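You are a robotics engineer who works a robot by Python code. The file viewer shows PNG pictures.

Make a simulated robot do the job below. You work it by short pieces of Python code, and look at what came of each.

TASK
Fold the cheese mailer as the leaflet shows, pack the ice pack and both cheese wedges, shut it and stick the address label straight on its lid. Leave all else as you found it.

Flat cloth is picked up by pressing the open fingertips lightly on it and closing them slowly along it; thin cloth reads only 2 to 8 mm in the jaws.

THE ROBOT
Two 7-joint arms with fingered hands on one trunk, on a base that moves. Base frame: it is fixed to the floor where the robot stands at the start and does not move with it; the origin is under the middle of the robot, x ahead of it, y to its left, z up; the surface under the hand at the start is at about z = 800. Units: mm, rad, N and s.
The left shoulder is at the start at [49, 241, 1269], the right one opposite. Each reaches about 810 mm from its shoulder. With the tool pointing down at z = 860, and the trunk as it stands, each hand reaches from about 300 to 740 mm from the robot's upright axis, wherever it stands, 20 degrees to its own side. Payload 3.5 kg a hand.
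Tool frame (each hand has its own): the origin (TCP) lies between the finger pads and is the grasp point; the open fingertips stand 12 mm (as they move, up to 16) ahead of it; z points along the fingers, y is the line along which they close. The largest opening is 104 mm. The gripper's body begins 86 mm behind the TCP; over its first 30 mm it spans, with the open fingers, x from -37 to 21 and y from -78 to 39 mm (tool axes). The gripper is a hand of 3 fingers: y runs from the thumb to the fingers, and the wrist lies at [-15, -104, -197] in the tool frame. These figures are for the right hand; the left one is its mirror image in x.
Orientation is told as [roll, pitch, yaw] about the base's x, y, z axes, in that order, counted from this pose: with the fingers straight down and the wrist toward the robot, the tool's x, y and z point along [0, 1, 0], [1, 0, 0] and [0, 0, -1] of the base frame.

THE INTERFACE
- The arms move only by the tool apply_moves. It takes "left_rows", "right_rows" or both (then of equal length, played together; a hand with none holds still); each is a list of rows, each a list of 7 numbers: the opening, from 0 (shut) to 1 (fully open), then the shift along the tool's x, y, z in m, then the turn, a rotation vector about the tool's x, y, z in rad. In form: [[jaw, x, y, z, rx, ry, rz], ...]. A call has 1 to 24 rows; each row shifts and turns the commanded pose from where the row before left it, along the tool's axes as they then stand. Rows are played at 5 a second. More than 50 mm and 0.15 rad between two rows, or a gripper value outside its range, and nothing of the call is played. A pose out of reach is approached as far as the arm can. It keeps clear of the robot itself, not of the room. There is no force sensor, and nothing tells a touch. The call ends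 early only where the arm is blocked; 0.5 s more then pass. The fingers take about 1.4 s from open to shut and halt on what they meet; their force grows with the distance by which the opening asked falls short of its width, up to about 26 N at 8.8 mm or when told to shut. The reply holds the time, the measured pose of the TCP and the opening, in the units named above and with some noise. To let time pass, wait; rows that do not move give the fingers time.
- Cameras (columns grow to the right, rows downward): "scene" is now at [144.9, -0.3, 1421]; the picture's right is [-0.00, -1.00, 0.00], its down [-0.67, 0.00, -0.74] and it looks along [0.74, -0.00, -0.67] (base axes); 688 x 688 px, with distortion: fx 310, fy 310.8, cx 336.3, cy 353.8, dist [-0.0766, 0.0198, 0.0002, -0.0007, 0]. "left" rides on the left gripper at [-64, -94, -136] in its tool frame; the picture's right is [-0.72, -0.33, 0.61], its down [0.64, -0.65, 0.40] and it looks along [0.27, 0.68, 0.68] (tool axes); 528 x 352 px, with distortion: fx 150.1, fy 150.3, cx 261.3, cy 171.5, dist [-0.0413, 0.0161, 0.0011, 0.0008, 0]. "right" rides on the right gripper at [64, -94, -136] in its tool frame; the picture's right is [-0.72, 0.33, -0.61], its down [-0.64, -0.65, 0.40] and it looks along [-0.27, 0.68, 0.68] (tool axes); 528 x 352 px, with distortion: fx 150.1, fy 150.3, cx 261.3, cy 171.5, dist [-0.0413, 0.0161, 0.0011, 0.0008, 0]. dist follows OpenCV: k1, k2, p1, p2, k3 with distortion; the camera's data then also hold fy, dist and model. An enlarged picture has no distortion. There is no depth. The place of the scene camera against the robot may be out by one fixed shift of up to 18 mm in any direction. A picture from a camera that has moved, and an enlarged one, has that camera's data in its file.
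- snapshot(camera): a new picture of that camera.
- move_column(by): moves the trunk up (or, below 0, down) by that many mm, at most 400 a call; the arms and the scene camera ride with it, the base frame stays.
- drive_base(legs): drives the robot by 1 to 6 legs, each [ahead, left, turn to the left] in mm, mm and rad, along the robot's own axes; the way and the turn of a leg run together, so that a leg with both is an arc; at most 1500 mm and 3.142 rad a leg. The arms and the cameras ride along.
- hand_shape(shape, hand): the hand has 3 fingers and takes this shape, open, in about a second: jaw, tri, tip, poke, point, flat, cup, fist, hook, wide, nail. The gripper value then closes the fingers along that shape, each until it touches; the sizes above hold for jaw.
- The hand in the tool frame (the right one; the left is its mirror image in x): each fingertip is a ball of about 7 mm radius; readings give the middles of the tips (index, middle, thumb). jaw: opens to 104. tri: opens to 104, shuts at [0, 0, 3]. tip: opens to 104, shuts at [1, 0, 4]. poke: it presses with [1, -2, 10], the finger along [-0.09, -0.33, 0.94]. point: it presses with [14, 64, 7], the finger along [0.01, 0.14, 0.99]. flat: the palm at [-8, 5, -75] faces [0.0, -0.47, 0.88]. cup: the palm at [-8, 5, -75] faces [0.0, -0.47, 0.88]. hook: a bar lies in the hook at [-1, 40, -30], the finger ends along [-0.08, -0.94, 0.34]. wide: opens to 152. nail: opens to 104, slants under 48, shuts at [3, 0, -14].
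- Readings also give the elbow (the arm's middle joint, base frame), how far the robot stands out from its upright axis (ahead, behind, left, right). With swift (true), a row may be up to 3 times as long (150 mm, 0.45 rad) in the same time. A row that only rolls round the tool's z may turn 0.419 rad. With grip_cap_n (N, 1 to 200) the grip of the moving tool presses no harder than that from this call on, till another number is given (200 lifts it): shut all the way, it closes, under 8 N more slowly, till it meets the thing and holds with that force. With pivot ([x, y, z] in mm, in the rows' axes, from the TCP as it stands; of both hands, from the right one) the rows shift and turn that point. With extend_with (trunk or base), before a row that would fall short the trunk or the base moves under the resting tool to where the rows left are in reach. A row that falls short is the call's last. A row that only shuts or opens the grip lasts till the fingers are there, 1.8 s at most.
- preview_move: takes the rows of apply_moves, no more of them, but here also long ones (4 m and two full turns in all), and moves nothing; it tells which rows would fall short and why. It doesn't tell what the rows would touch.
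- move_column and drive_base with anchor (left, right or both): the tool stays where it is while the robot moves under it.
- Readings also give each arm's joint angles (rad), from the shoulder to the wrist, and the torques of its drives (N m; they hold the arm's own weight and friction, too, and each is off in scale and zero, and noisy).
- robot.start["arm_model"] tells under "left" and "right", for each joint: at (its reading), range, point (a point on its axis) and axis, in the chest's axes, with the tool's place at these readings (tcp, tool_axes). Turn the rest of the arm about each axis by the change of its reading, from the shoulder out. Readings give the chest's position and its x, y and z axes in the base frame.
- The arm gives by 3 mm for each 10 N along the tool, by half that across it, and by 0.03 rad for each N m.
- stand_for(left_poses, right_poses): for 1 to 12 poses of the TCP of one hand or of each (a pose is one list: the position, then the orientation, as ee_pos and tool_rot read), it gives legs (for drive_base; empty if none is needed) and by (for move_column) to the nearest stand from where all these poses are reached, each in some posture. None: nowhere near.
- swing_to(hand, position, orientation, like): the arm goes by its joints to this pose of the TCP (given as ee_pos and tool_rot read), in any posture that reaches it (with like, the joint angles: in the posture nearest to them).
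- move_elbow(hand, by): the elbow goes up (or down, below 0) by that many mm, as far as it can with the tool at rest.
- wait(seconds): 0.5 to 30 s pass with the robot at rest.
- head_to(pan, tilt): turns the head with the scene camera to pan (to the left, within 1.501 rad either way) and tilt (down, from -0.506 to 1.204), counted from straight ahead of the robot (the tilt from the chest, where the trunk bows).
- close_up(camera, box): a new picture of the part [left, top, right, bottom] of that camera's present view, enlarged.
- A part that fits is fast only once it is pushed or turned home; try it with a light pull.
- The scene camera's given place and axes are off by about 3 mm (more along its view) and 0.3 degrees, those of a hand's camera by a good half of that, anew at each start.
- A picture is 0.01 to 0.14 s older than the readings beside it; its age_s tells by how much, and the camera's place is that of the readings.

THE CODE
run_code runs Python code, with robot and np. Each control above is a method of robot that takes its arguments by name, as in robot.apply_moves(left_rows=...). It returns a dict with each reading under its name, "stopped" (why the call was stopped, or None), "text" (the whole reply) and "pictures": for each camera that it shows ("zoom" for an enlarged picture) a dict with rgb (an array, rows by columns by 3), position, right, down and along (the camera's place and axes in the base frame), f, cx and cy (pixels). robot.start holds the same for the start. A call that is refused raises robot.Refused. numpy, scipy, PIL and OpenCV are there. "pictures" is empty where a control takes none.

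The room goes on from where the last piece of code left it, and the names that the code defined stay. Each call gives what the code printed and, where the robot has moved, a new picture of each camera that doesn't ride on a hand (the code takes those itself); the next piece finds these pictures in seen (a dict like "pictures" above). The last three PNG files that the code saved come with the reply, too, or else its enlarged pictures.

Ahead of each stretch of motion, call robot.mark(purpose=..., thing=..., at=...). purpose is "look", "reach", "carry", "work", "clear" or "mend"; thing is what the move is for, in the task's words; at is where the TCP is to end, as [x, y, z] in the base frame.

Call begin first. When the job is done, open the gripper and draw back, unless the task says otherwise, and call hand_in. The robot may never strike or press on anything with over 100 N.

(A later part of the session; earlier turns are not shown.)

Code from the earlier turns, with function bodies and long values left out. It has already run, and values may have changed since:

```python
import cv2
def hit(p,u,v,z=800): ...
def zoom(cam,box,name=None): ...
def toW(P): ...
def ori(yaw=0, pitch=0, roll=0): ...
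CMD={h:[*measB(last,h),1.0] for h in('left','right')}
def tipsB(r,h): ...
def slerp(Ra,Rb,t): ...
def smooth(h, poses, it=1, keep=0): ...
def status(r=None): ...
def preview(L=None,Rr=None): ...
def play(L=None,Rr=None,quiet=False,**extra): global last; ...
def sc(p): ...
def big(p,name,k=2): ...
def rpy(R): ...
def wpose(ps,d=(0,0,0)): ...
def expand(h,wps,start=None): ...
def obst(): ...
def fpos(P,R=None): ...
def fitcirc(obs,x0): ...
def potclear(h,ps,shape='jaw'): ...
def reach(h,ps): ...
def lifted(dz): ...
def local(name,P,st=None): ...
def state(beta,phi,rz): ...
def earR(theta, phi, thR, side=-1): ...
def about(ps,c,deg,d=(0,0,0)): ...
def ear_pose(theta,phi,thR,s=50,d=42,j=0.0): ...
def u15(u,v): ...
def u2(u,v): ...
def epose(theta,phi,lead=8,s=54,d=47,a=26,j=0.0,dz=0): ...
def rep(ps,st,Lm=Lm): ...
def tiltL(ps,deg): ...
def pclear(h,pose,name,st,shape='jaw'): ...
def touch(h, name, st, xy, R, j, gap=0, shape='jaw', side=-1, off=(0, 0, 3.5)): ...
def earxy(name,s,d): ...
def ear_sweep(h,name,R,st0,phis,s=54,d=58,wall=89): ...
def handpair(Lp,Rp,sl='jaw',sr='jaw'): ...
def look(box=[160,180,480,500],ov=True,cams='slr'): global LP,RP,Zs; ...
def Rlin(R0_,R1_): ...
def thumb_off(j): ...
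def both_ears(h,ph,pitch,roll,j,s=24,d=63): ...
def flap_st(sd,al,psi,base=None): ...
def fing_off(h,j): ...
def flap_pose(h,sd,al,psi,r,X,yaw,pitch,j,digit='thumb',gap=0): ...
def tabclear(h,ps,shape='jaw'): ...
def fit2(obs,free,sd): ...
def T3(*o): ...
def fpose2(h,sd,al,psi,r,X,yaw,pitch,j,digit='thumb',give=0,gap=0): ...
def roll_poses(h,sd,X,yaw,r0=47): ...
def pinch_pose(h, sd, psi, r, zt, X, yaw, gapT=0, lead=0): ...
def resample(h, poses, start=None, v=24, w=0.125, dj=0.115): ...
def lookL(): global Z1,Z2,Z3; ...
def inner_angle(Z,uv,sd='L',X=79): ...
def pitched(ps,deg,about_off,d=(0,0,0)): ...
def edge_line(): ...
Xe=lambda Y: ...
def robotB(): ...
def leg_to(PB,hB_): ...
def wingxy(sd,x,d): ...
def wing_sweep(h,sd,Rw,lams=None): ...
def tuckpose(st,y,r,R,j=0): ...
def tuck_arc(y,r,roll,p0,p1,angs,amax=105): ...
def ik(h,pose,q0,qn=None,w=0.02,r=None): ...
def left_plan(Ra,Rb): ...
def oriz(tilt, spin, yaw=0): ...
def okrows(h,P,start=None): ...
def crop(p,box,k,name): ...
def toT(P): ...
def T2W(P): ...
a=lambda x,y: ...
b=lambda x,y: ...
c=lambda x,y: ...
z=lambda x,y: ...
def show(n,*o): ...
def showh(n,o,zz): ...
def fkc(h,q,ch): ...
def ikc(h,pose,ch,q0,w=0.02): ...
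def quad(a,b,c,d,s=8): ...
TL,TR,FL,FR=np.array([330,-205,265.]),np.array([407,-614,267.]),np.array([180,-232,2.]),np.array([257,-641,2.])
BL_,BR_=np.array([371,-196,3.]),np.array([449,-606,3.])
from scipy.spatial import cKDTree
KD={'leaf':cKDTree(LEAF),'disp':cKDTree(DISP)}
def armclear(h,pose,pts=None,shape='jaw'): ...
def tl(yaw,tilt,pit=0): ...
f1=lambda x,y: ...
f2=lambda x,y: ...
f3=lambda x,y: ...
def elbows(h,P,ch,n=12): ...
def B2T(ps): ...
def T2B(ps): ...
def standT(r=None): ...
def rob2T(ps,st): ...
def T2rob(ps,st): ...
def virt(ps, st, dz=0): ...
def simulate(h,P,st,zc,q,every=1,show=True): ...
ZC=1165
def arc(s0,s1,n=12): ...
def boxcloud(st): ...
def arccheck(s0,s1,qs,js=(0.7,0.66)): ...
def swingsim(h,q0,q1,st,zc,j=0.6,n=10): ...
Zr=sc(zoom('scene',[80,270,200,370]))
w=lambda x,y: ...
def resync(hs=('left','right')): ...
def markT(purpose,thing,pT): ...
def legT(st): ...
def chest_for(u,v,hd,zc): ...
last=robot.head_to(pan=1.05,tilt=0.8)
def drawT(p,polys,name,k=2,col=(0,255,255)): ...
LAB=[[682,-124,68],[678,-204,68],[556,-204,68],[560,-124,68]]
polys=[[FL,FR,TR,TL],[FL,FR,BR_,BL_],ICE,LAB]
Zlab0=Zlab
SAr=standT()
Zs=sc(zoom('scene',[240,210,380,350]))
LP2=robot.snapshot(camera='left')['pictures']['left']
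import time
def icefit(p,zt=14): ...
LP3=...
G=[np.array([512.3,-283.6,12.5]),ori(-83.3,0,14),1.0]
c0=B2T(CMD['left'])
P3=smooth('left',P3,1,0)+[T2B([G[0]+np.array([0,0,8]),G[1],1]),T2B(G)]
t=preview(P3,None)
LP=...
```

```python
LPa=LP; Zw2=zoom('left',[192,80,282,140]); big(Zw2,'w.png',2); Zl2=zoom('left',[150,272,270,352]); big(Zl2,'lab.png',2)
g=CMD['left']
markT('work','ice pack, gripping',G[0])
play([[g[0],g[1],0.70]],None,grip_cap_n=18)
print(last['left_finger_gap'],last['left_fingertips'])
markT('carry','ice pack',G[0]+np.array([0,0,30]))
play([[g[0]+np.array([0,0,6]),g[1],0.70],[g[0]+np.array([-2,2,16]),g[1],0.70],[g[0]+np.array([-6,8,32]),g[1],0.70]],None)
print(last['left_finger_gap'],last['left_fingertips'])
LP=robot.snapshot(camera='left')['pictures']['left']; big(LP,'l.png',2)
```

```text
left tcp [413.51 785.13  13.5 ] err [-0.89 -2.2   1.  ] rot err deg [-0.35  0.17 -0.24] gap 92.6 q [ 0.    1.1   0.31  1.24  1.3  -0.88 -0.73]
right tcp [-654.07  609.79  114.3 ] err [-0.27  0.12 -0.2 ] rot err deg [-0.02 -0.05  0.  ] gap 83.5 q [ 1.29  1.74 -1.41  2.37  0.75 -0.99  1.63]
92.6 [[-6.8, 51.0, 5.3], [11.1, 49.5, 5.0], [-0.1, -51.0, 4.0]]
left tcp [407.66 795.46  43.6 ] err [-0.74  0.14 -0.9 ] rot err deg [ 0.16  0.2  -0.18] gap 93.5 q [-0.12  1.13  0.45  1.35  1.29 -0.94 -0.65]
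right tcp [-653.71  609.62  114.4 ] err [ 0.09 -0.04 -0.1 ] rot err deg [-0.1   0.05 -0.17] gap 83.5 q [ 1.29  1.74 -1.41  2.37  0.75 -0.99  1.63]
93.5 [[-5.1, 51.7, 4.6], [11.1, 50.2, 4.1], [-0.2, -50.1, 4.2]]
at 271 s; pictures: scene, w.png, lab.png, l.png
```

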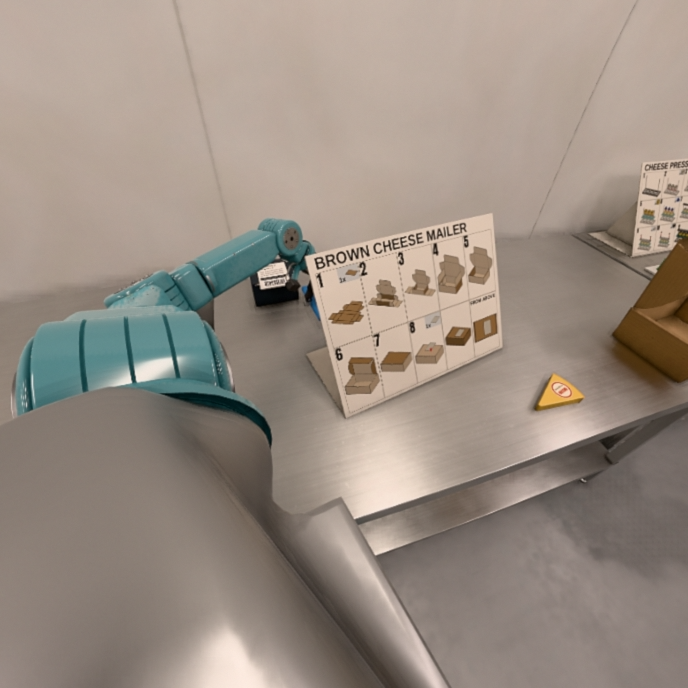

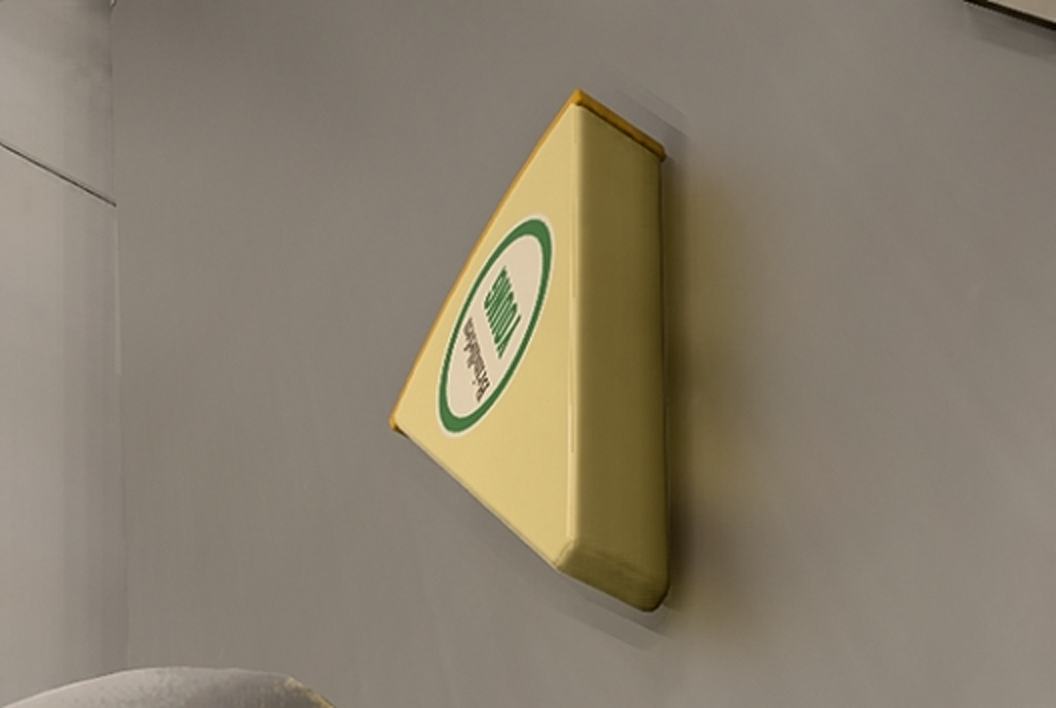

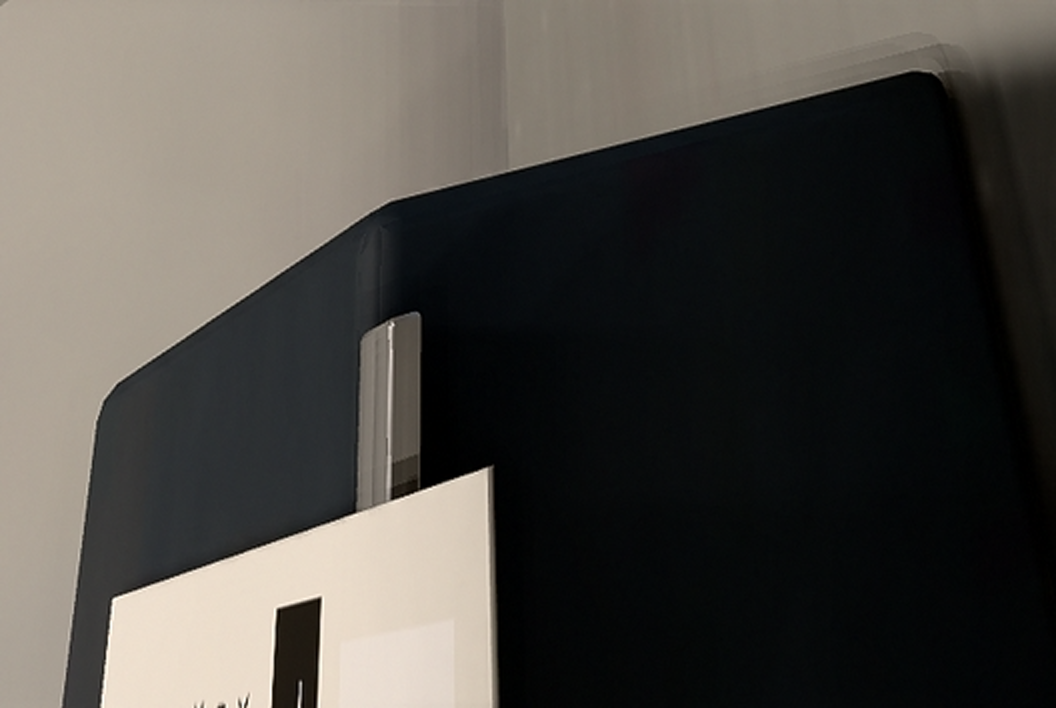

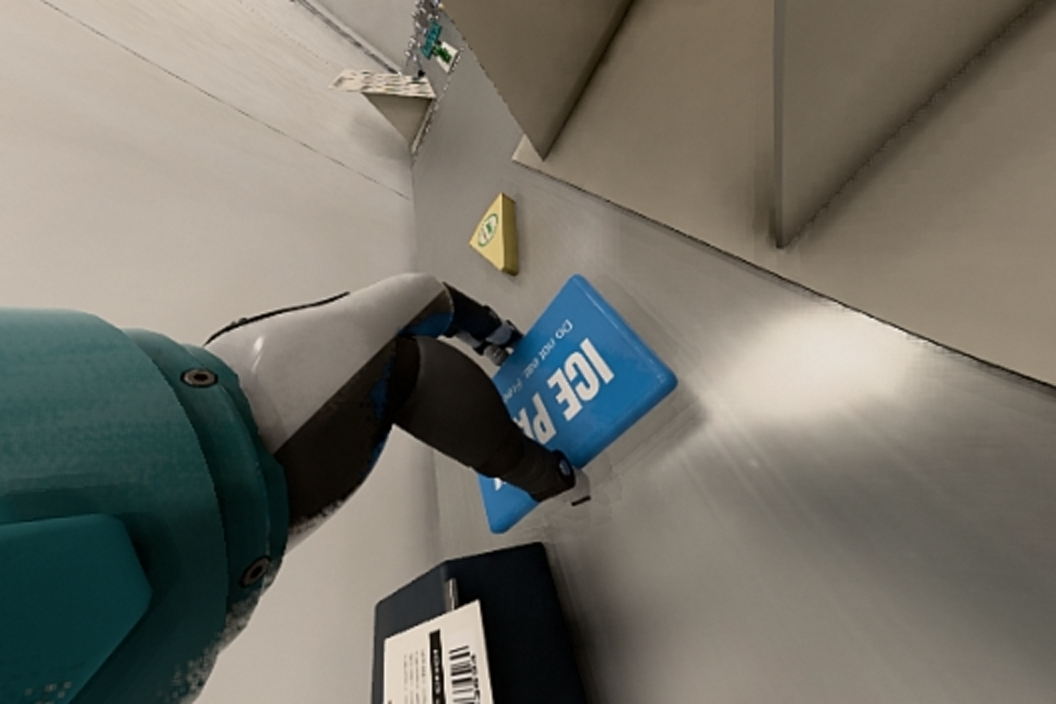

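```python
w=lambda x,y:(Zw2,x/2-0.25,y/2-0.25)
for n,p in (('crust front bottom',(666,158)),('tip bottom',(660,608))): print(n,np.round(toT(hit(*w(*p),800)),1))
for H_ in (20,24,28): print(H_,[np.round(toT(hit(*w(*p),800+H_)),1).tolist() for p in ((577,89),(390,421),(563,560))])
zr=lambda x,y:(Zr,x/1.4-0.4,y/1.4-0.4)
show('crust back top',w(390,421),zr(863,41),c(677,588))
l1=lambda x,y:(Zl2,x/2-0.25,y/2-0.25); l2=lambda x,y:(Zlab0,x/1.3-0.4,y/1.3-0.4)
show('lab FR',l1(493,466),l2(682,493)); show('lab BR',l1(113,598),l2(588,212)); show('bar R',l1(391,320),l2(718,421))
for n,p in (('FL',(299,555)),('BL',(237,263)),('FR',(682,493)),('BR',(588,212)),('barL',(225,498))): print(n,[np.round(toT(hit(*l2(*p),800+z_)),1).tolist() for z_ in (70,74)])
print('disp FR bottom',np.round(toT(hit(*l1(940,78),800))),np.round(toT(hit(*l2(785,683),800))))
LPb=LP
```

```text
crust front bottom [ 474.4 -532.2    0. ]
tip bottom [ 513.1 -436.6    0. ]
20 [[473.3, -532.8, 20.0], [545.3, -533.5, 20.0], [511.5, -433.3, 20.0]]
24 [[470.9, -520.6, 24.0], [540.3, -521.3, 24.0], [507.7, -424.7, 24.0]]
28 [[468.5, -508.4, 28.0], [535.2, -509.0, 28.0], [503.9, -416.1, 28.0]]
crust back top [ 548. -537.   21.] [2.8, 2.2, 2.3]
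lab FR [ 552. -199.   72.] [2.1, 2.1]
lab BR [ 667. -198.   74.] [2.1, 2.1]
bar R [ 582. -212.   70.] [1.8, 1.8]
FL [[556.9, -124.5, 70.0], [550.7, -124.5, 74.0]]
BL [[673.6, -123.6, 70.0], [666.4, -123.6, 74.0]]
FR [[557.9, -201.5, 70.0], [551.7, -200.9, 74.0]]
BR [[674.5, -201.0, 70.0], [667.2, -200.3, 74.0]]
barL [[581.4, -112.3, 70.0], [575.0, -112.4, 74.0]]
disp FR bottom [ 578. -218.    0.] [ 586. -222.    0.]
at 271 s; pictures: none, as the robot has not moved
```

```python
c0=B2T(CMD['left']); Rg=c0[1]
cLA=[np.array([350,-80,125.]),Rg,0.70]
P5=smooth('left',[T2B(p) for p in resample('left',[[np.array([478,-205,92.]),Rg,0.7],[np.array([415,-122,120.]),Rg,0.7],cLA],start=c0,v=30)],1,0)
simulate('left',[B2T(p) for p in P5],SAr,ZC,last['left_joint angles'],3)
t=preview(P5,None)
if t.startswith('every'):
    markT('carry','ice pack',cLA[0]); play(P5,None)
SB=(-242,-660,35); chB=chest_for(*SB,ZC)
cRB=[np.array([345,-745,112.]),ori(0,0,14),0.8]; carR=T2rob(cRB,SB); print(np.round(carR[0]))
G2=[np.array([510.5,-503,17.]),ori(1,3,52),0.8]
P4=resample('right',[[np.array([425,-715,102.]),ori(0,0,26),0.8],[np.array([488,-640,78.]),ori(1,2,46),0.8],[np.array([508,-552,56.]),G2[1],0.8],G2],start=cRB,v=36)
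qR,e=ikc('right',cRB,chB,[0.1,0.3,0.3,2.2,0.3,-1.8,0.4],w=0.01); print(np.round(qR,2),e)
simulate('right',[cRB]+P4,SB,ZC,qR,2)
swingsim('right',last['right_joint angles'],qR,standT(),ZC,n=5)
arccheck(standT(),SB,(np.array(last['left_joint angles']),qR),(0.9,0.8))
LP=robot.snapshot(camera='left')['pictures']['left']; big(LP,'l.png',2)
```

```text
0 [ 497 -254   59] [-0.25  1.08  0.64  1.46  1.26 -1.02 -0.64] 0.0 el [267  54 236] {'leaf': ('fore', 78), 'disp': ('ttip', 58), 'box': ('middle', 702), 'tab': ('itip', 47)}
3 [ 466 -189   97] [-0.46  0.9   1.03  1.73  1.24 -1.23 -0.65] 0.0 el [232 104 217] {'leaf': ('cam', 95), 'disp': ('mtip', 76), 'box': ('middle', 754), 'tab': ('itip', 85)}
6 [ 417 -127  118] [-0.6   0.7   1.27  1.98  1.28 -1.37 -0.66] 0.0 el [183 148 201] {'leaf': ('palm', 90), 'disp': ('mtip', 126), 'box': ('middle', 801), 'tab': ('itip', 106)}
9 [350 -80 125] [-0.68  0.47  1.42  2.24  1.35 -1.45 -0.67] 0.0 el [119 182 188] {'leaf': ('index', 90), 'disp': ('mtip', 194), 'box': ('middle', 835), 'tab': ('itip', 113)}
10 rows: every row is in reach
left fingertips at the last pose, as now bent (base frame): [[652.0, 81.0, 919.0], [666.0, 89.0, 923.0], [610.0, 174.0, 922.0]]
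left tcp [ 265.59 1000.16  125.5 ] err [ 0.66 -0.35  0.5 ] rot err deg [ 0.11  0.08 -0.18] gap 93.6 q [-0.7   0.47  1.42  2.23  1.36 -1.43 -0.68]
right tcp [-653.71  609.84  114.4 ] err [ 0.08  0.18 -0.1 ] rot err deg [ 0.03 -0.08 -0.06] gap 83.5 q [ 1.28  1.73 -1.42  2.36  0.75 -0.99  1.63]
[ 432. -406.  112.]
[ 0.27  0.35  0.49  2.31  0.36 -1.85  0.48] 0.0
0 [ 345 -745  112] [ 0.27  0.35  0.49  2.31  0.36 -1.85  0.48] 0.0 el [  72 -876   87] {'leaf': ('ttip', 107), 'disp': ('itip', 545), 'box': ('fore', 36), 'tab': ('fore', 29)}
2 [ 409 -721  104] [ 0.39  0.33  0.51  2.04  0.43 -1.66  0.44] 0.0 el [  97 -852   95] {'leaf': ('ttip', 92), 'disp': ('itip', 502), 'box': ('fore', 59), 'tab': ('fore', 37)}
4 [ 457 -677   90] [ 0.49  0.26  0.53  1.78  0.51 -1.43  0.4 ] 0.0 el [ 109 -820   98] {'leaf': ('cam', 74), 'disp': ('itip', 447), 'box': ('fore', 90), 'tab': ('fore', 40)}
6 [ 492 -622   74] [ 0.59  0.18  0.53  1.54  0.57 -1.2   0.34] 0.0 el [ 118 -786  104] {'leaf': ('cam', 43), 'disp': ('itip', 388), 'box': ('fore', 124), 'tab': ('fore', 46)}
8 [ 507 -558   57] [ 0.67  0.1   0.48  1.36  0.54 -1.02  0.32] 0.0 el [ 122 -751  113] {'leaf': ('cam', 14), 'disp': ('itip', 322), 'box': ('fore', 160), 'tab': ('mtip', 41)}
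10 [ 510 -503   17] [ 0.74  0.04  0.44  1.13  0.52 -0.81  0.26] 0.0 el [ 125 -725  123] {'leaf': ('fore', 3), 'disp': ('itip', 268), 'box': ('upper', 181), 'tab': ('mtip', 0)}
0.0 [-543 -522  113] el [-756 -213  375] {}
0.2 [-462 -568  154] el [-733 -282  338] {}
0.4 [-404 -592  196] el [-698 -322  278] {}
0.6 [-400 -603  221] el [-656 -327  207] {}
0.8 [-455 -597  196] el [-609 -297  140] {}
1.0 [-536 -539  112] el [-559 -237   87] {}
[-244  -23  -76] [{'leaf': ('index', 91), 'tab': ('itip', 113)}, {}]
[-292  -63  -67] [{'tab': ('itip', 113)}, {}]
[-333 -109  -58] [{'tab': ('itip', 113)}, {}]
[-367 -162  -48] [{'tab': ('itip', 113)}, {}]
[-391 -219  -39] [{'tab': ('itip', 113)}, {}]
[-406 -280  -30] [{'tab': ('itip', 113)}, {}]
[-411 -342  -21] [{'tab': ('itip', 113)}, {}]
[-406 -404  -11] [{}, {'box': ('itip', 88)}]
[-390 -465   -2] [{}, {'box': ('mtip', 46), 'tab': ('mtip', 98)}]
[-366 -522    7] [{}, {'box': ('middle', 46), 'tab': ('mtip', 98)}]
[-332 -574   16] [{}, {'box': ('palm', 69), 'tab': ('mtip', 98)}]
[-291 -621   26] [{}, {'box': ('fore', 52), 'tab': ('fore', 29)}]
[-242 -660   35] [{}, {'leaf': ('ttip', 107), 'box': ('fore', 36), 'tab': ('fore', 29)}]
at 274 s; pictures: scene, l.png
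```

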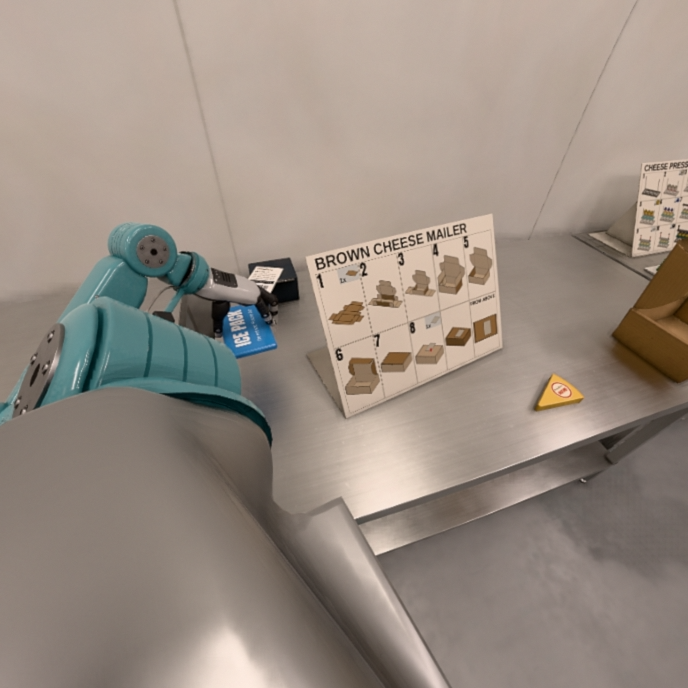

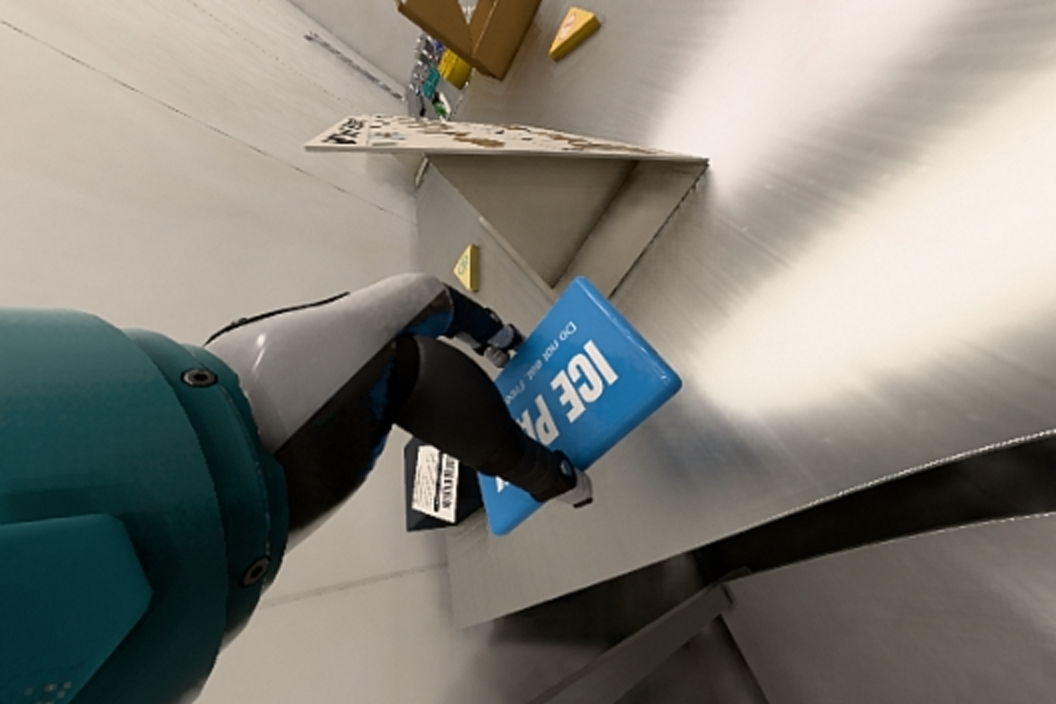

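```python
Zlab=sc(zoom('scene',[238,246,308,316])); drawT(Zlab,[LAB],'lab.png',1.3)
Zl3=zoom('left',[180,205,285,275]); drawT(Zl3,[LAB],'z.png',2)
drawT(LPb,[LAB],'l.png')
```

```text
at 274 s; pictures: lab.png, z.png, l.png
```

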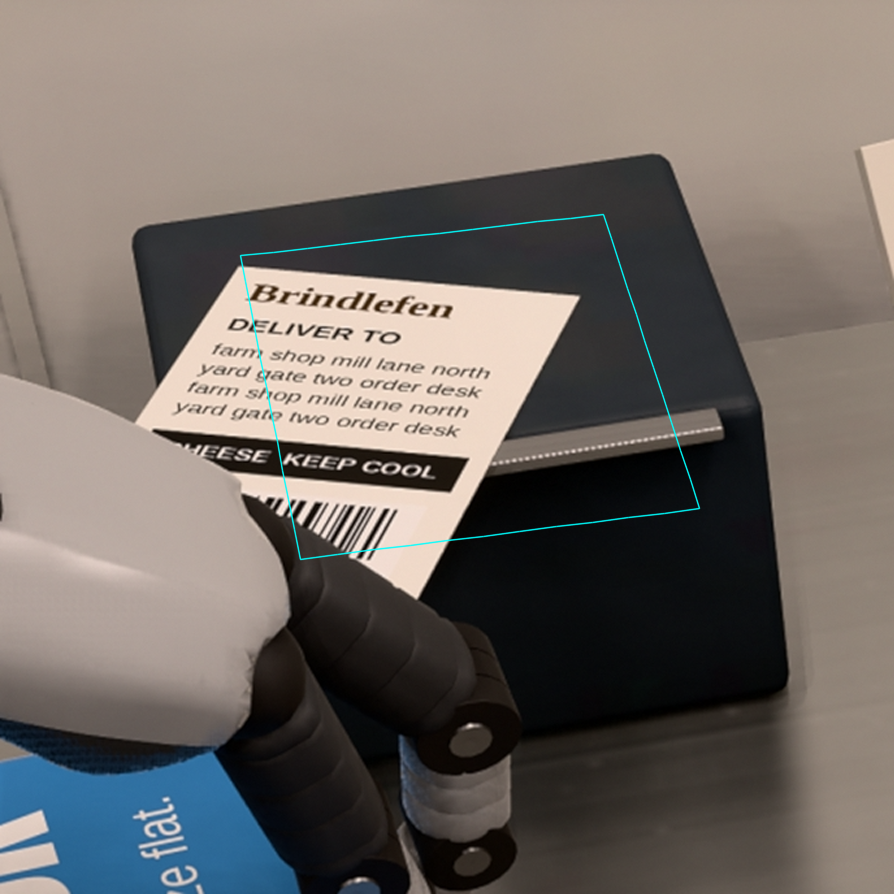

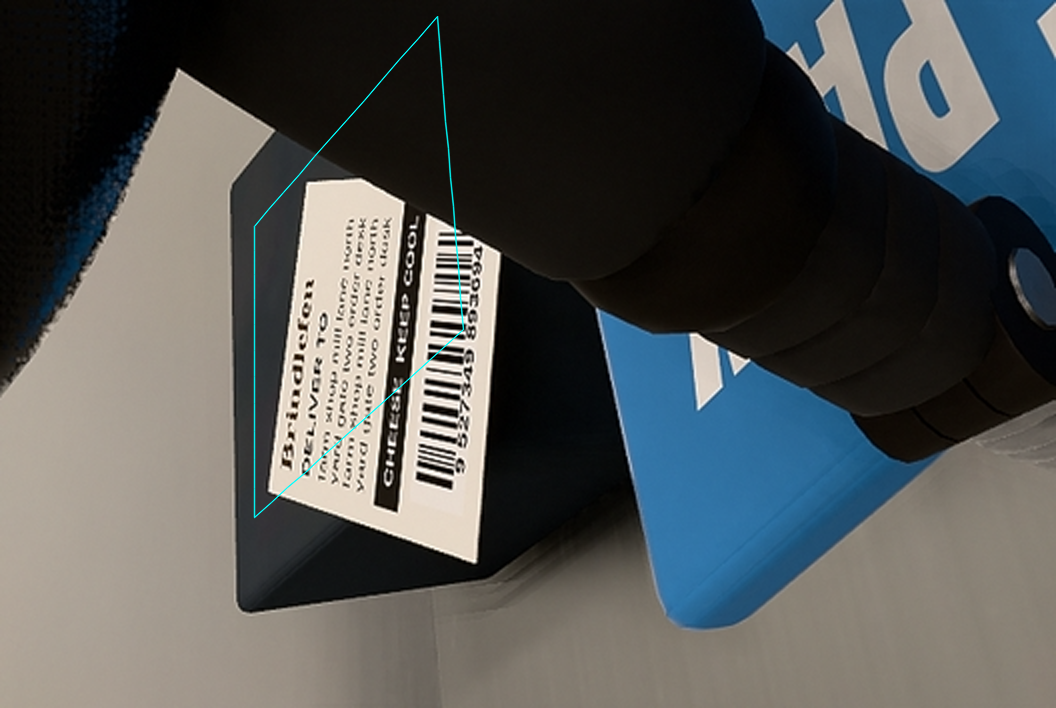

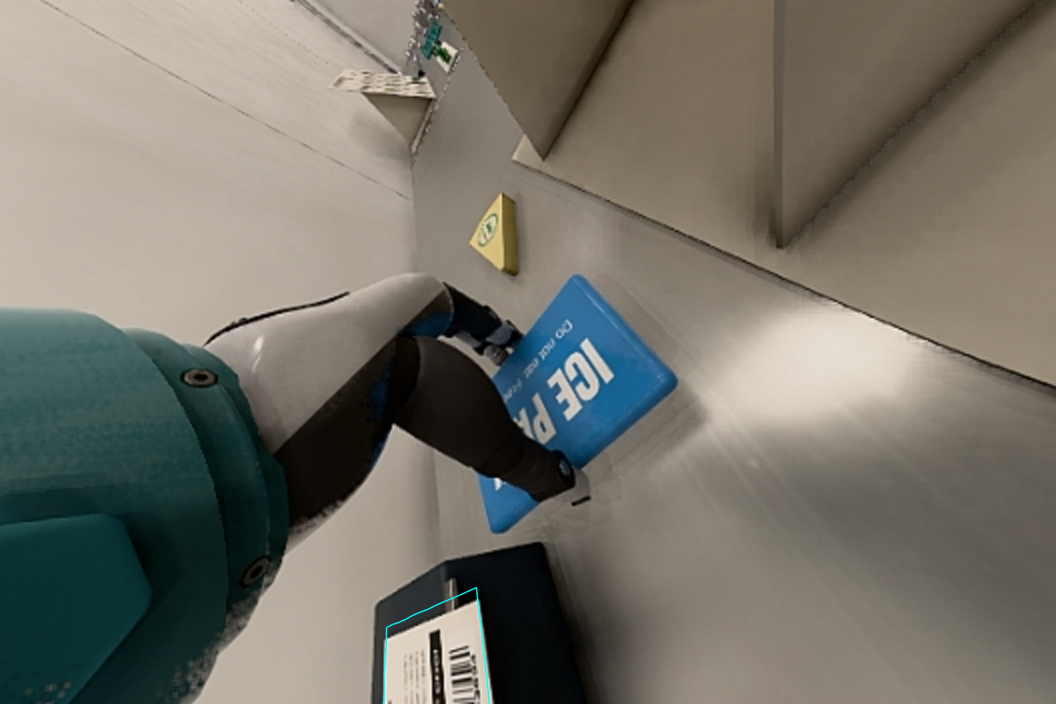

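```python
l1=lambda x,y:(Zl3,x/2-0.25,y/2-0.25); l2=lambda x,y:(Zlab,x/1.3-0.4,y/1.3-0.4)
show('BL',l1(268,491),l2(240,266)); show('BR',l1(307,182),l2(579,296))
for n,o in (('FL',l1(477,562)),('BL',l1(268,491)),('BR',l1(307,182)),('BLs',l2(240,266)),('BRs',l2(579,296)),('right edge',l2(416,598))): print(n,np.round(toT(hit(*o,871.5)),1))
```

```text
BL [ 666. -124.   73.] [1.9, 1.9]
BR [ 629. -193.   75.] [2.0, 2.0]
FL [558.3 -75.5  71.5]
BL [ 663.9 -124.7   71.5]
BR [ 631.5 -195.    71.5]
BLs [ 671.3 -123.6   71.5]
BRs [ 638.6 -192.8   71.5]
right edge [ 535.  -144.4   71.5]
at 274 s; pictures: none, as the robot has not moved
```

```python
LAB=[[667,-124,72],[635,-194,72],[528,-145,72],[560,-75,72]]
DISP=np.vstack([quad([582,-104,z_],[582,-222,z_],[690,-221,z_],[692,-103,z_]) for z_ in (5,20,35,50,70)]+[quad(*LAB)]); KD['disp']=cKDTree(DISP)
SB=(-242,-668,35); chB=chest_for(*SB,ZC)
cRB=[np.array([350,-745,112.]),ori(0,0,14),0.8]; carR=T2rob(cRB,SB)
qR,e=ikc('right',cRB,chB,[0.1,0.3,0.3,2.2,0.3,-1.8,0.4],w=0.01); print(np.round(qR,2),e)
tgt=T2B(rob2T(carR,standT())); wp_=wpose(tgt)
markT('reach','cheese wedge behind the leaflet',G2[0])
last=robot.swing_to(hand='right',position=wp_[:3],orientation=wp_[3:],like=[float(x) for x in qR]); print(last['stopped'])
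CMD['right']=[tgt[0],tgt[1],CMD['right'][2]]; status()
qs=(np.array(last['left_joint angles']),np.array(last['right_joint angles']))
arccheck(standT(),SB,qs,(0.9,0.8))
```

```text
[ 0.29  0.35  0.46  2.29  0.34 -1.84  0.49] 0.0
None
left tcp [ 265.9  1000.13  126.4 ] err [ 0.98 -0.39  1.4 ] rot err deg [ 0.16  0.2  -0.18] gap 93.6 q [-0.71  0.47  1.42  2.23  1.37 -1.43 -0.67]
right tcp [-642.86  589.22  110.9 ] err [-0.69  0.69 -1.1 ] rot err deg [-0.2   0.11  0.05] gap 83.5 q [ 0.18  0.53  0.39  2.3   0.47 -1.75  0.7 ]
[-244  -23  -76] [{'leaf': ('index', 91), 'tab': ('itip', 112)}, {}]
[-293  -63  -67] [{'tab': ('itip', 112)}, {}]
[-334 -110  -58] [{'tab': ('itip', 112)}, {}]
[-368 -164  -48] [{'tab': ('itip', 112)}, {}]
[-393 -222  -39] [{'tab': ('itip', 112)}, {}]
[-408 -283  -30] [{'tab': ('itip', 112)}, {}]
[-413 -346  -21] [{'tab': ('itip', 112)}, {}]
[-408 -409  -11] [{}, {'box': ('itip', 84)}]
[-392 -470   -2] [{}, {'box': ('mtip', 44), 'tab': ('mtip', 97)}]
[-367 -528    7] [{}, {'box': ('middle', 45), 'tab': ('mtip', 97)}]
[-333 -581   16] [{}, {'box': ('palm', 67), 'tab': ('mtip', 97)}]
[-291 -628   26] [{}, {'box': ('fore', 18), 'tab': ('fore', 50)}]
[-242 -668   35] [{}, {'leaf': ('ttip', 108), 'box': ('fore', -15), 'tab': ('fore', 50)}]
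at 277 s; pictures: scene
```

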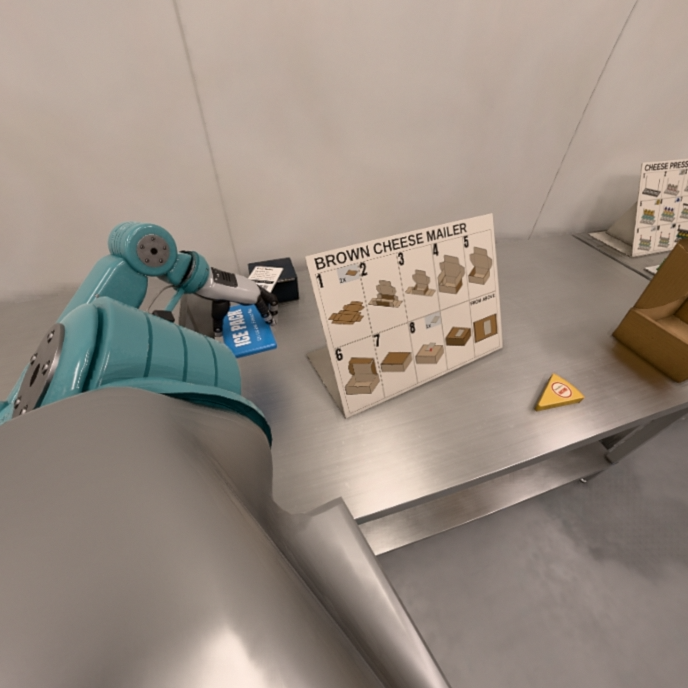

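```python
G2=[np.array([510.5,-503,17.]),ori(6,2,54),0.8]
def way2(c):
    return resample('right',[[np.array([430,-690,102.]),ori(2,0,27),0.8],[np.array([492,-632,76.]),ori(5,1,48),0.8],[np.array([512,-550,52.]),G2[1],0.8],G2],start=c,v=36)
for SBt in ((-245,-625,35),(-255,-630,38),(-265,-625,42)):
    ch=chest_for(*SBt,ZC); p,R,pts=fkc('right',qs[1],ch); c=[p,R,0.8]; print(SBt)
    simulate('right',[c]+way2(c),SBt,ZC,qs[1],3)
    m=[armclear('right',[*fkc('right',qs[1],chest_for(*s_,ZC))[:2],0.8],fkc('right',qs[1],chest_for(*s_,ZC))[2]) for s_ in arc(standT(),SBt,24)]
    print('arc min',{k:min(x[k][1] for x in m) for k in ('leaf','box')})
```

```text
(-245, -625, 35)
0 [ 344 -704  111] [ 0.18  0.53  0.39  2.3   0.47 -1.75  0.7 ] 0.0 el [  77 -892  108] {'leaf': ('ttip', 67), 'disp': ('itip', 506), 'box': ('fore', 24), 'tab': ('fore', 50)}
3 [ 438 -682   98] [ 0.36  0.5   0.45  1.85  0.66 -1.44  0.52] 0.0 el [ 110 -861  114] {'leaf': ('cam', 77), 'disp': ('itip', 455), 'box': ('fore', 54), 'tab': ('fore', 56)}
6 [ 494 -622   73] [ 0.54  0.39  0.46  1.43  0.86 -1.17  0.31] 0.0 el [ 132 -810  116] {'leaf': ('cam', 57), 'disp': ('itip', 385), 'box': ('fore', 102), 'tab': ('mtip', 56)}
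9 [ 511 -530   37] [ 0.68  0.26  0.38  1.16  0.84 -0.94  0.2 ] 0.0 el [ 142 -752  123] {'leaf': ('ttip', 30), 'disp': ('itip', 292), 'box': ('fore', 159), 'tab': ('mtip', 20)}
10 [ 510 -503   17] [ 0.71  0.21  0.35  1.06  0.83 -0.86  0.16] 0.0 el [ 143 -736  126] {'leaf': ('fore', 21), 'disp': ('itip', 265), 'box': ('fore', 176), 'tab': ('mtip', 0)}
arc min {'leaf': 67, 'box': 22}
(-255, -630, 38)
0 [ 337 -678  111] [ 0.18  0.53  0.39  2.3   0.47 -1.75  0.7 ] 0.0 el [  80 -880  108] {'leaf': ('ttip', 47), 'disp': ('itip', 482), 'box': ('fore', 35), 'tab': ('fore', 50)}
3 [ 436 -685  100] [ 0.32  0.53  0.52  1.86  0.67 -1.45  0.51] 0.0 el [ 107 -860  115] {'leaf': ('cam', 78), 'disp': ('itip', 458), 'box': ('fore', 55), 'tab': ('fore', 57)}
6 [ 494 -625   74] [ 0.51  0.43  0.52  1.42  0.87 -1.18  0.29] 0.0 el [ 131 -808  118] {'leaf': ('cam', 59), 'disp': ('itip', 388), 'box': ('fore', 104), 'tab': ('mtip', 57)}
9 [ 511 -531   38] [ 0.67  0.29  0.43  1.15  0.85 -0.95  0.19] 0.0 el [ 142 -749  124] {'leaf': ('ttip', 31), 'disp': ('itip', 293), 'box': ('fore', 162), 'tab': ('mtip', 20)}
10 [ 510 -503   17] [ 0.7   0.25  0.41  1.05  0.84 -0.87  0.14] 0.0 el [ 143 -733  127] {'leaf': ('fore', 20), 'disp': ('itip', 265), 'box': ('fore', 179), 'tab': ('mtip', 0)}
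arc min {'leaf': 47, 'box': 30}
(-265, -625, 42)
0 [ 329 -631  111] [ 0.18  0.53  0.39  2.3   0.47 -1.75  0.7 ] 0.0 el [  87 -851  108] {'leaf': ('index', 3), 'disp': ('itip', 441), 'box': ('fore', 63), 'tab': ('fore', 50)}
3 [ 416 -682  103] [ 0.22  0.55  0.63  1.95  0.66 -1.51  0.52] 0.0 el [  97 -854  115] {'leaf': ('ttip', 65), 'disp': ('itip', 460), 'box': ('fore', 61), 'tab': ('fore', 57)}
6 [ 479 -644   81] [ 0.4   0.49  0.65  1.54  0.86 -1.26  0.33] 0.0 el [ 121 -812  117] {'leaf': ('cam', 63), 'disp': ('itip', 409), 'box': ('fore', 101), 'tab': ('fore', 59)}
9 [ 510 -558   54] [ 0.59  0.38  0.56  1.24  0.89 -1.05  0.2 ] 0.0 el [ 140 -754  122] {'leaf': ('cam', 31), 'disp': ('itip', 320), 'box': ('fore', 157), 'tab': ('mtip', 37)}
11 [ 510 -503   17] [ 0.66  0.3   0.51  1.07  0.86 -0.9   0.12] 0.0 el [ 141 -721  125] {'leaf': ('fore', 16), 'disp': ('itip', 265), 'box': ('fore', 190), 'tab': ('mtip', 0)}
arc min {'leaf': 3, 'box': 54}
at 277 s; pictures: none, as the robot has not moved
```

```python
SB=(-250,-630,36)
last=robot.head_to(pan=0.0,tilt=0.9)
markT('reach','cheese wedge behind the leaflet',G2[0])
last=robot.drive_base(legs=[legT(SB)]); print(last['stopped'],standT()); resync(); SBr=standT()
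print(np.round(B2T(CMD['right'])[0]),toT(last['right_elbow']),last['left_finger_gap'])
W2poly=[[474,-532,20],[510,-539,20],[546,-534,20],[512,-434,20]]
polys=[[FL,FR,TR,TL],[FL,FR,BR_,BL_],W2poly]
RP=robot.snapshot(camera='right')['pictures']['right']; drawT(RP,polys,'r.png'); LP=robot.snapshot(camera='left')['pictures']['left']; big(LP,'l.png',1.5)
```

```text
None (np.float64(-251.35932634380785), np.float64(-630.8451308046906), np.float64(35.6379748571372))
[ 341. -703.  113.] [  78.75 -894.65  110.9 ] 72.9
at 284 s; pictures: scene, r.png, l.png
```

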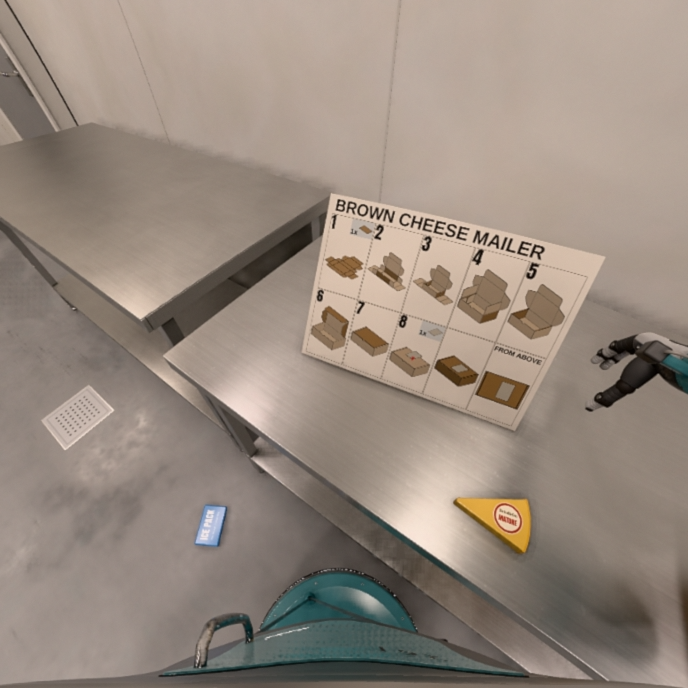

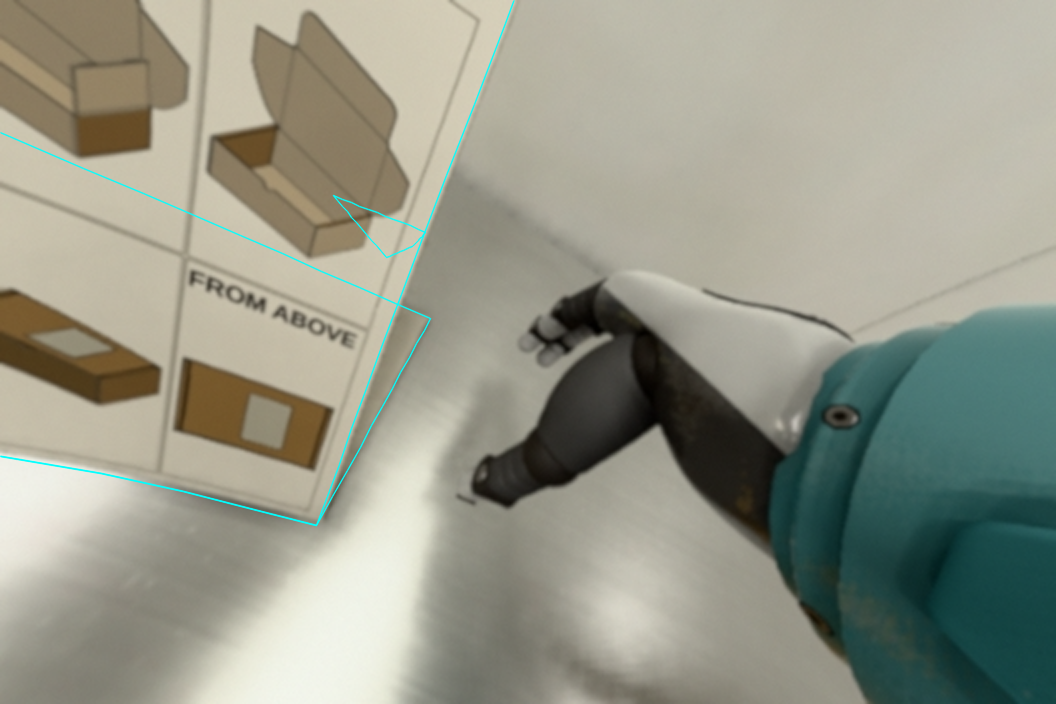

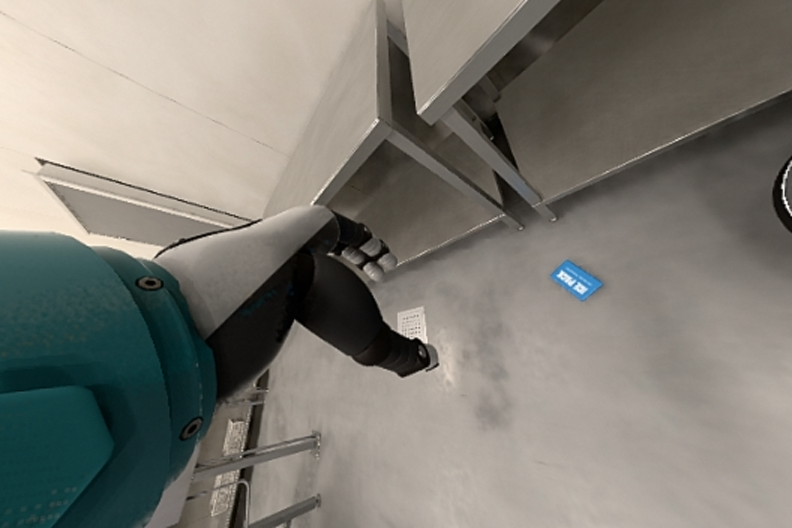

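```python
Sn=sc(robot.snapshot(camera='scene')['pictures']['scene'])
Zf=sc(zoom('scene',[170,485,250,565])); big(Zf,'f.png',1.2)
def icefit(p,zt=14):
    rgb=p['rgb'].astype(int); m=((rgb[...,2]-rgb[...,0]>45)&(rgb[...,2]>90)).astype(np.uint8)
    n,lab,stt,_=cv2.connectedComponentsWithStats(m); k=1+stt[1:,4].argmax()
    cs,_=cv2.findContours((lab==k).astype(np.uint8),cv2.RETR_EXTERNAL,cv2.CHAIN_APPROX_NONE)
    P=np.array([toT(hit(p,u,v,800+zt))[:2] for u,v in cs[0][:,0]],np.float32)
    (cx,cy),(a_,b_),an=cv2.minAreaRect(P)
    if a_<b_: a_,b_,an=b_,a_,an+90
    return np.round([cx,cy,a_,b_,(an+90)%180-90],1)
ic=icefit(Zf,-790); print(ic,icefit(LP,-790))
print(last['text'])
for z_ in (12,60,120,200):
  for pit in (0,-15,-28):
    ps=T2B([np.array([ic[0],ic[1],z_-800.]),ori(ic[4]+90 if ic[4]<0 else ic[4]-90,pit,0),1])
    for h in ('left',):
        r=robot.stand_for(**{h+'_poses':[wpose(ps)]}); print(z_,pit,h,r['text'][:300] if r else r)
```

```text
[-221.4  -15.9  139.8   89.2   32.7] [-216.9  -22.1  140.5   92.3   33.3]
time: 283.8
left_ee_pos: [-94.6, -121.3, 926.5]
left_tool_rot: [0.241, 0.002, 0.857]
left_finger_gap: 72.9
left_shape: jaw
left_fingertips: [[-5.2, 42.8, 3.1], [10.7, 43.0, 3.9], [-0.5, -45.0, 3.4]]
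left_joint angles: [-0.707, 0.473, 1.422, 2.229, 1.367, -1.433, -0.672]
left_joint torques: [-3.97, 6.18, 3.97, 1.68, 0.21, 0.58, 0.06]
left_elbow: [-131.9, -471.9, 993.2]
right_ee_pos: [845.1, -455.7, 913.0]
right_tool_rot: [0.246, -0.004, 0.371]
right_finger_gap: 83.5
right_shape: jaw
right_fingertips: [[6.7, 47.4, 4.4], [-10.8, 49.3, 3.5], [-0.1, -49.3, 3.2]]
right_joint angles: [0.183, 0.536, 0.389, 2.304, 0.466, -1.751, 0.698]
right_joint torques: [5.5, 5.88, 2.33, 3.63, -0.22, 0.59, 0.01]
right_elbow: [668.1, -728.0, 910.9]
trunk travel left (down, up): [-260.0, 494.0]
robot x, y, heading: [265.7, -599.0, 0.986]
stands out: [492.0, 240.0, 600.0, 472.0]
chest position: [298.4, -548.1, 1166.2]
chest axes: [[0.5446, 0.823, -0.1618], [-0.834, 0.5518, -0.0004], [0.0889, 0.1351, 0.9868]]
head pan, tilt: [0.0, 0.901]
cut short: leg 1
12 0 left legs: None
by: None
12 -15 left legs: None
by: None
12 -28 left legs: None
by: None
60 0 left legs: None
by: None
60 -15 left legs: None
by: None
60 -28 left legs: None
by: None
120 0 left legs: None
by: None
120 -15 left legs: None
by: None
120 -28 left legs: None
by: None
200 0 left legs: None
by: None
200 -15 left legs: [[150.0, 225.0, 0.0]]
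by: -200.0
200 -28 left legs: [[150.0, 225.0, 0.0]]
by: -200.0
at 284 s; pictures: scene, f.png
```

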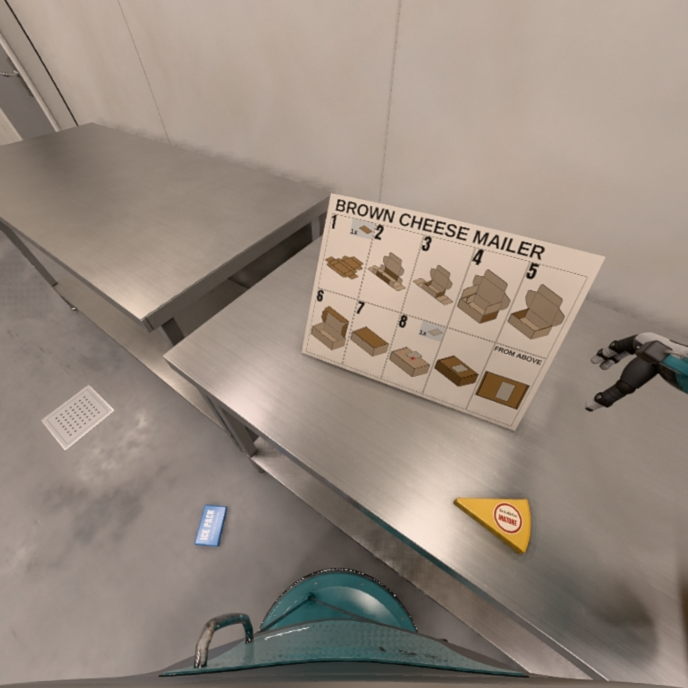

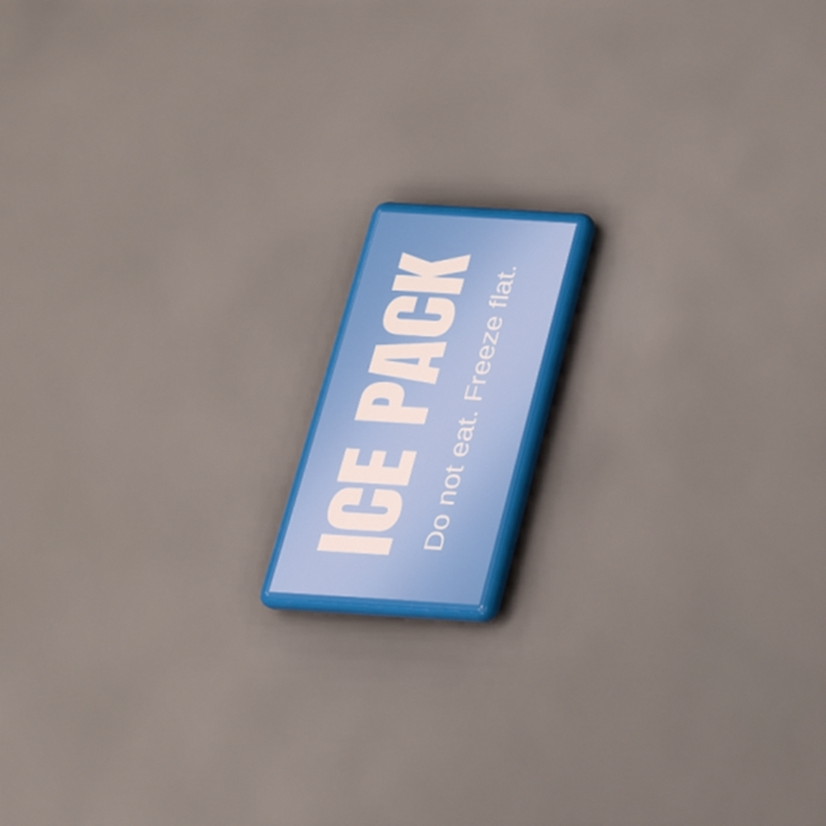

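```python
from scipy.optimize import minimize
ch0=(np.zeros(3),np.eye(3))
for q4 in (0.03,0.1,0.2,0.3,0.4):
    pts=fkc('left',[0,0,0,q4,0,0,0],ch0)[2]; print(q4,round(np.linalg.norm(pts[5]-pts[1]),1))
print({k:v for k,v in robot.start.items() if k not in('pictures','arm_model','text')})
for k in ('S2c','S','S1c'): big(globals()[k],k+'.png',1.5)
```

```text
0.03 580.9
0.1 582.2
0.2 582.9
0.3 582.2
0.4 580.0
{'stopped': None, 'time': 0.0, 'left_ee_pos': [411.8, 190.0, 1016.3], 'left_tool_rot': [0.0, -0.001, 0.0], 'left_finger_gap': 103.5, 'left_shape': 'jaw', 'left_fingertips': [[-6.1, 58.5, 3.1], [11.4, 59.6, 3.5], [0.0, -58.5, 1.3]], 'left_joint angles': [0.374, 0.208, -0.257, 2.395, 0.11, -1.995, 0.36], 'left_joint torques': [7.21, 0.36, 1.17, 3.16, -0.22, 0.63, 0.04], 'left_elbow': [161.1, 297.5, 994.6], 'right_ee_pos': [447.8, -148.7, 1023.7], 'right_tool_rot': [0.002, 0.0, 0.001], 'right_finger_gap': 103.4, 'right_shape': 'jaw', 'right_fingertips': [[6.3, 58.1, 3.7], [-11.3, 58.5, 4.0], [0.3, -59.0, 2.5]], 'right_joint angles': [0.62, 0.344, -0.541, 2.227, 0.251, -1.939, 0.684], 'right_joint torques': [10.22, -0.17, 2.43, 3.44, -0.32, 0.48, 0.03], 'right_elbow': [219.2, -327.4, 1033.0], 'trunk travel left (down, up)': [-365.0, 389.0], 'robot x, y, heading': [1.4, -0.8, 0.002], 'stands out': [525.0, 240.0, 356.0, 398.0], 'chest position': [29.0, 0.8, 1270.8], 'chest axes': [[0.9967, 0.0, -0.0814], [0.0, 1.0, 0.0], [0.0814, 0.0, 0.9967]], 'head pan, tilt': [-0.002, 0.731]}
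at 284 s; pictures: S2c.png, S.png, S1c.png
```

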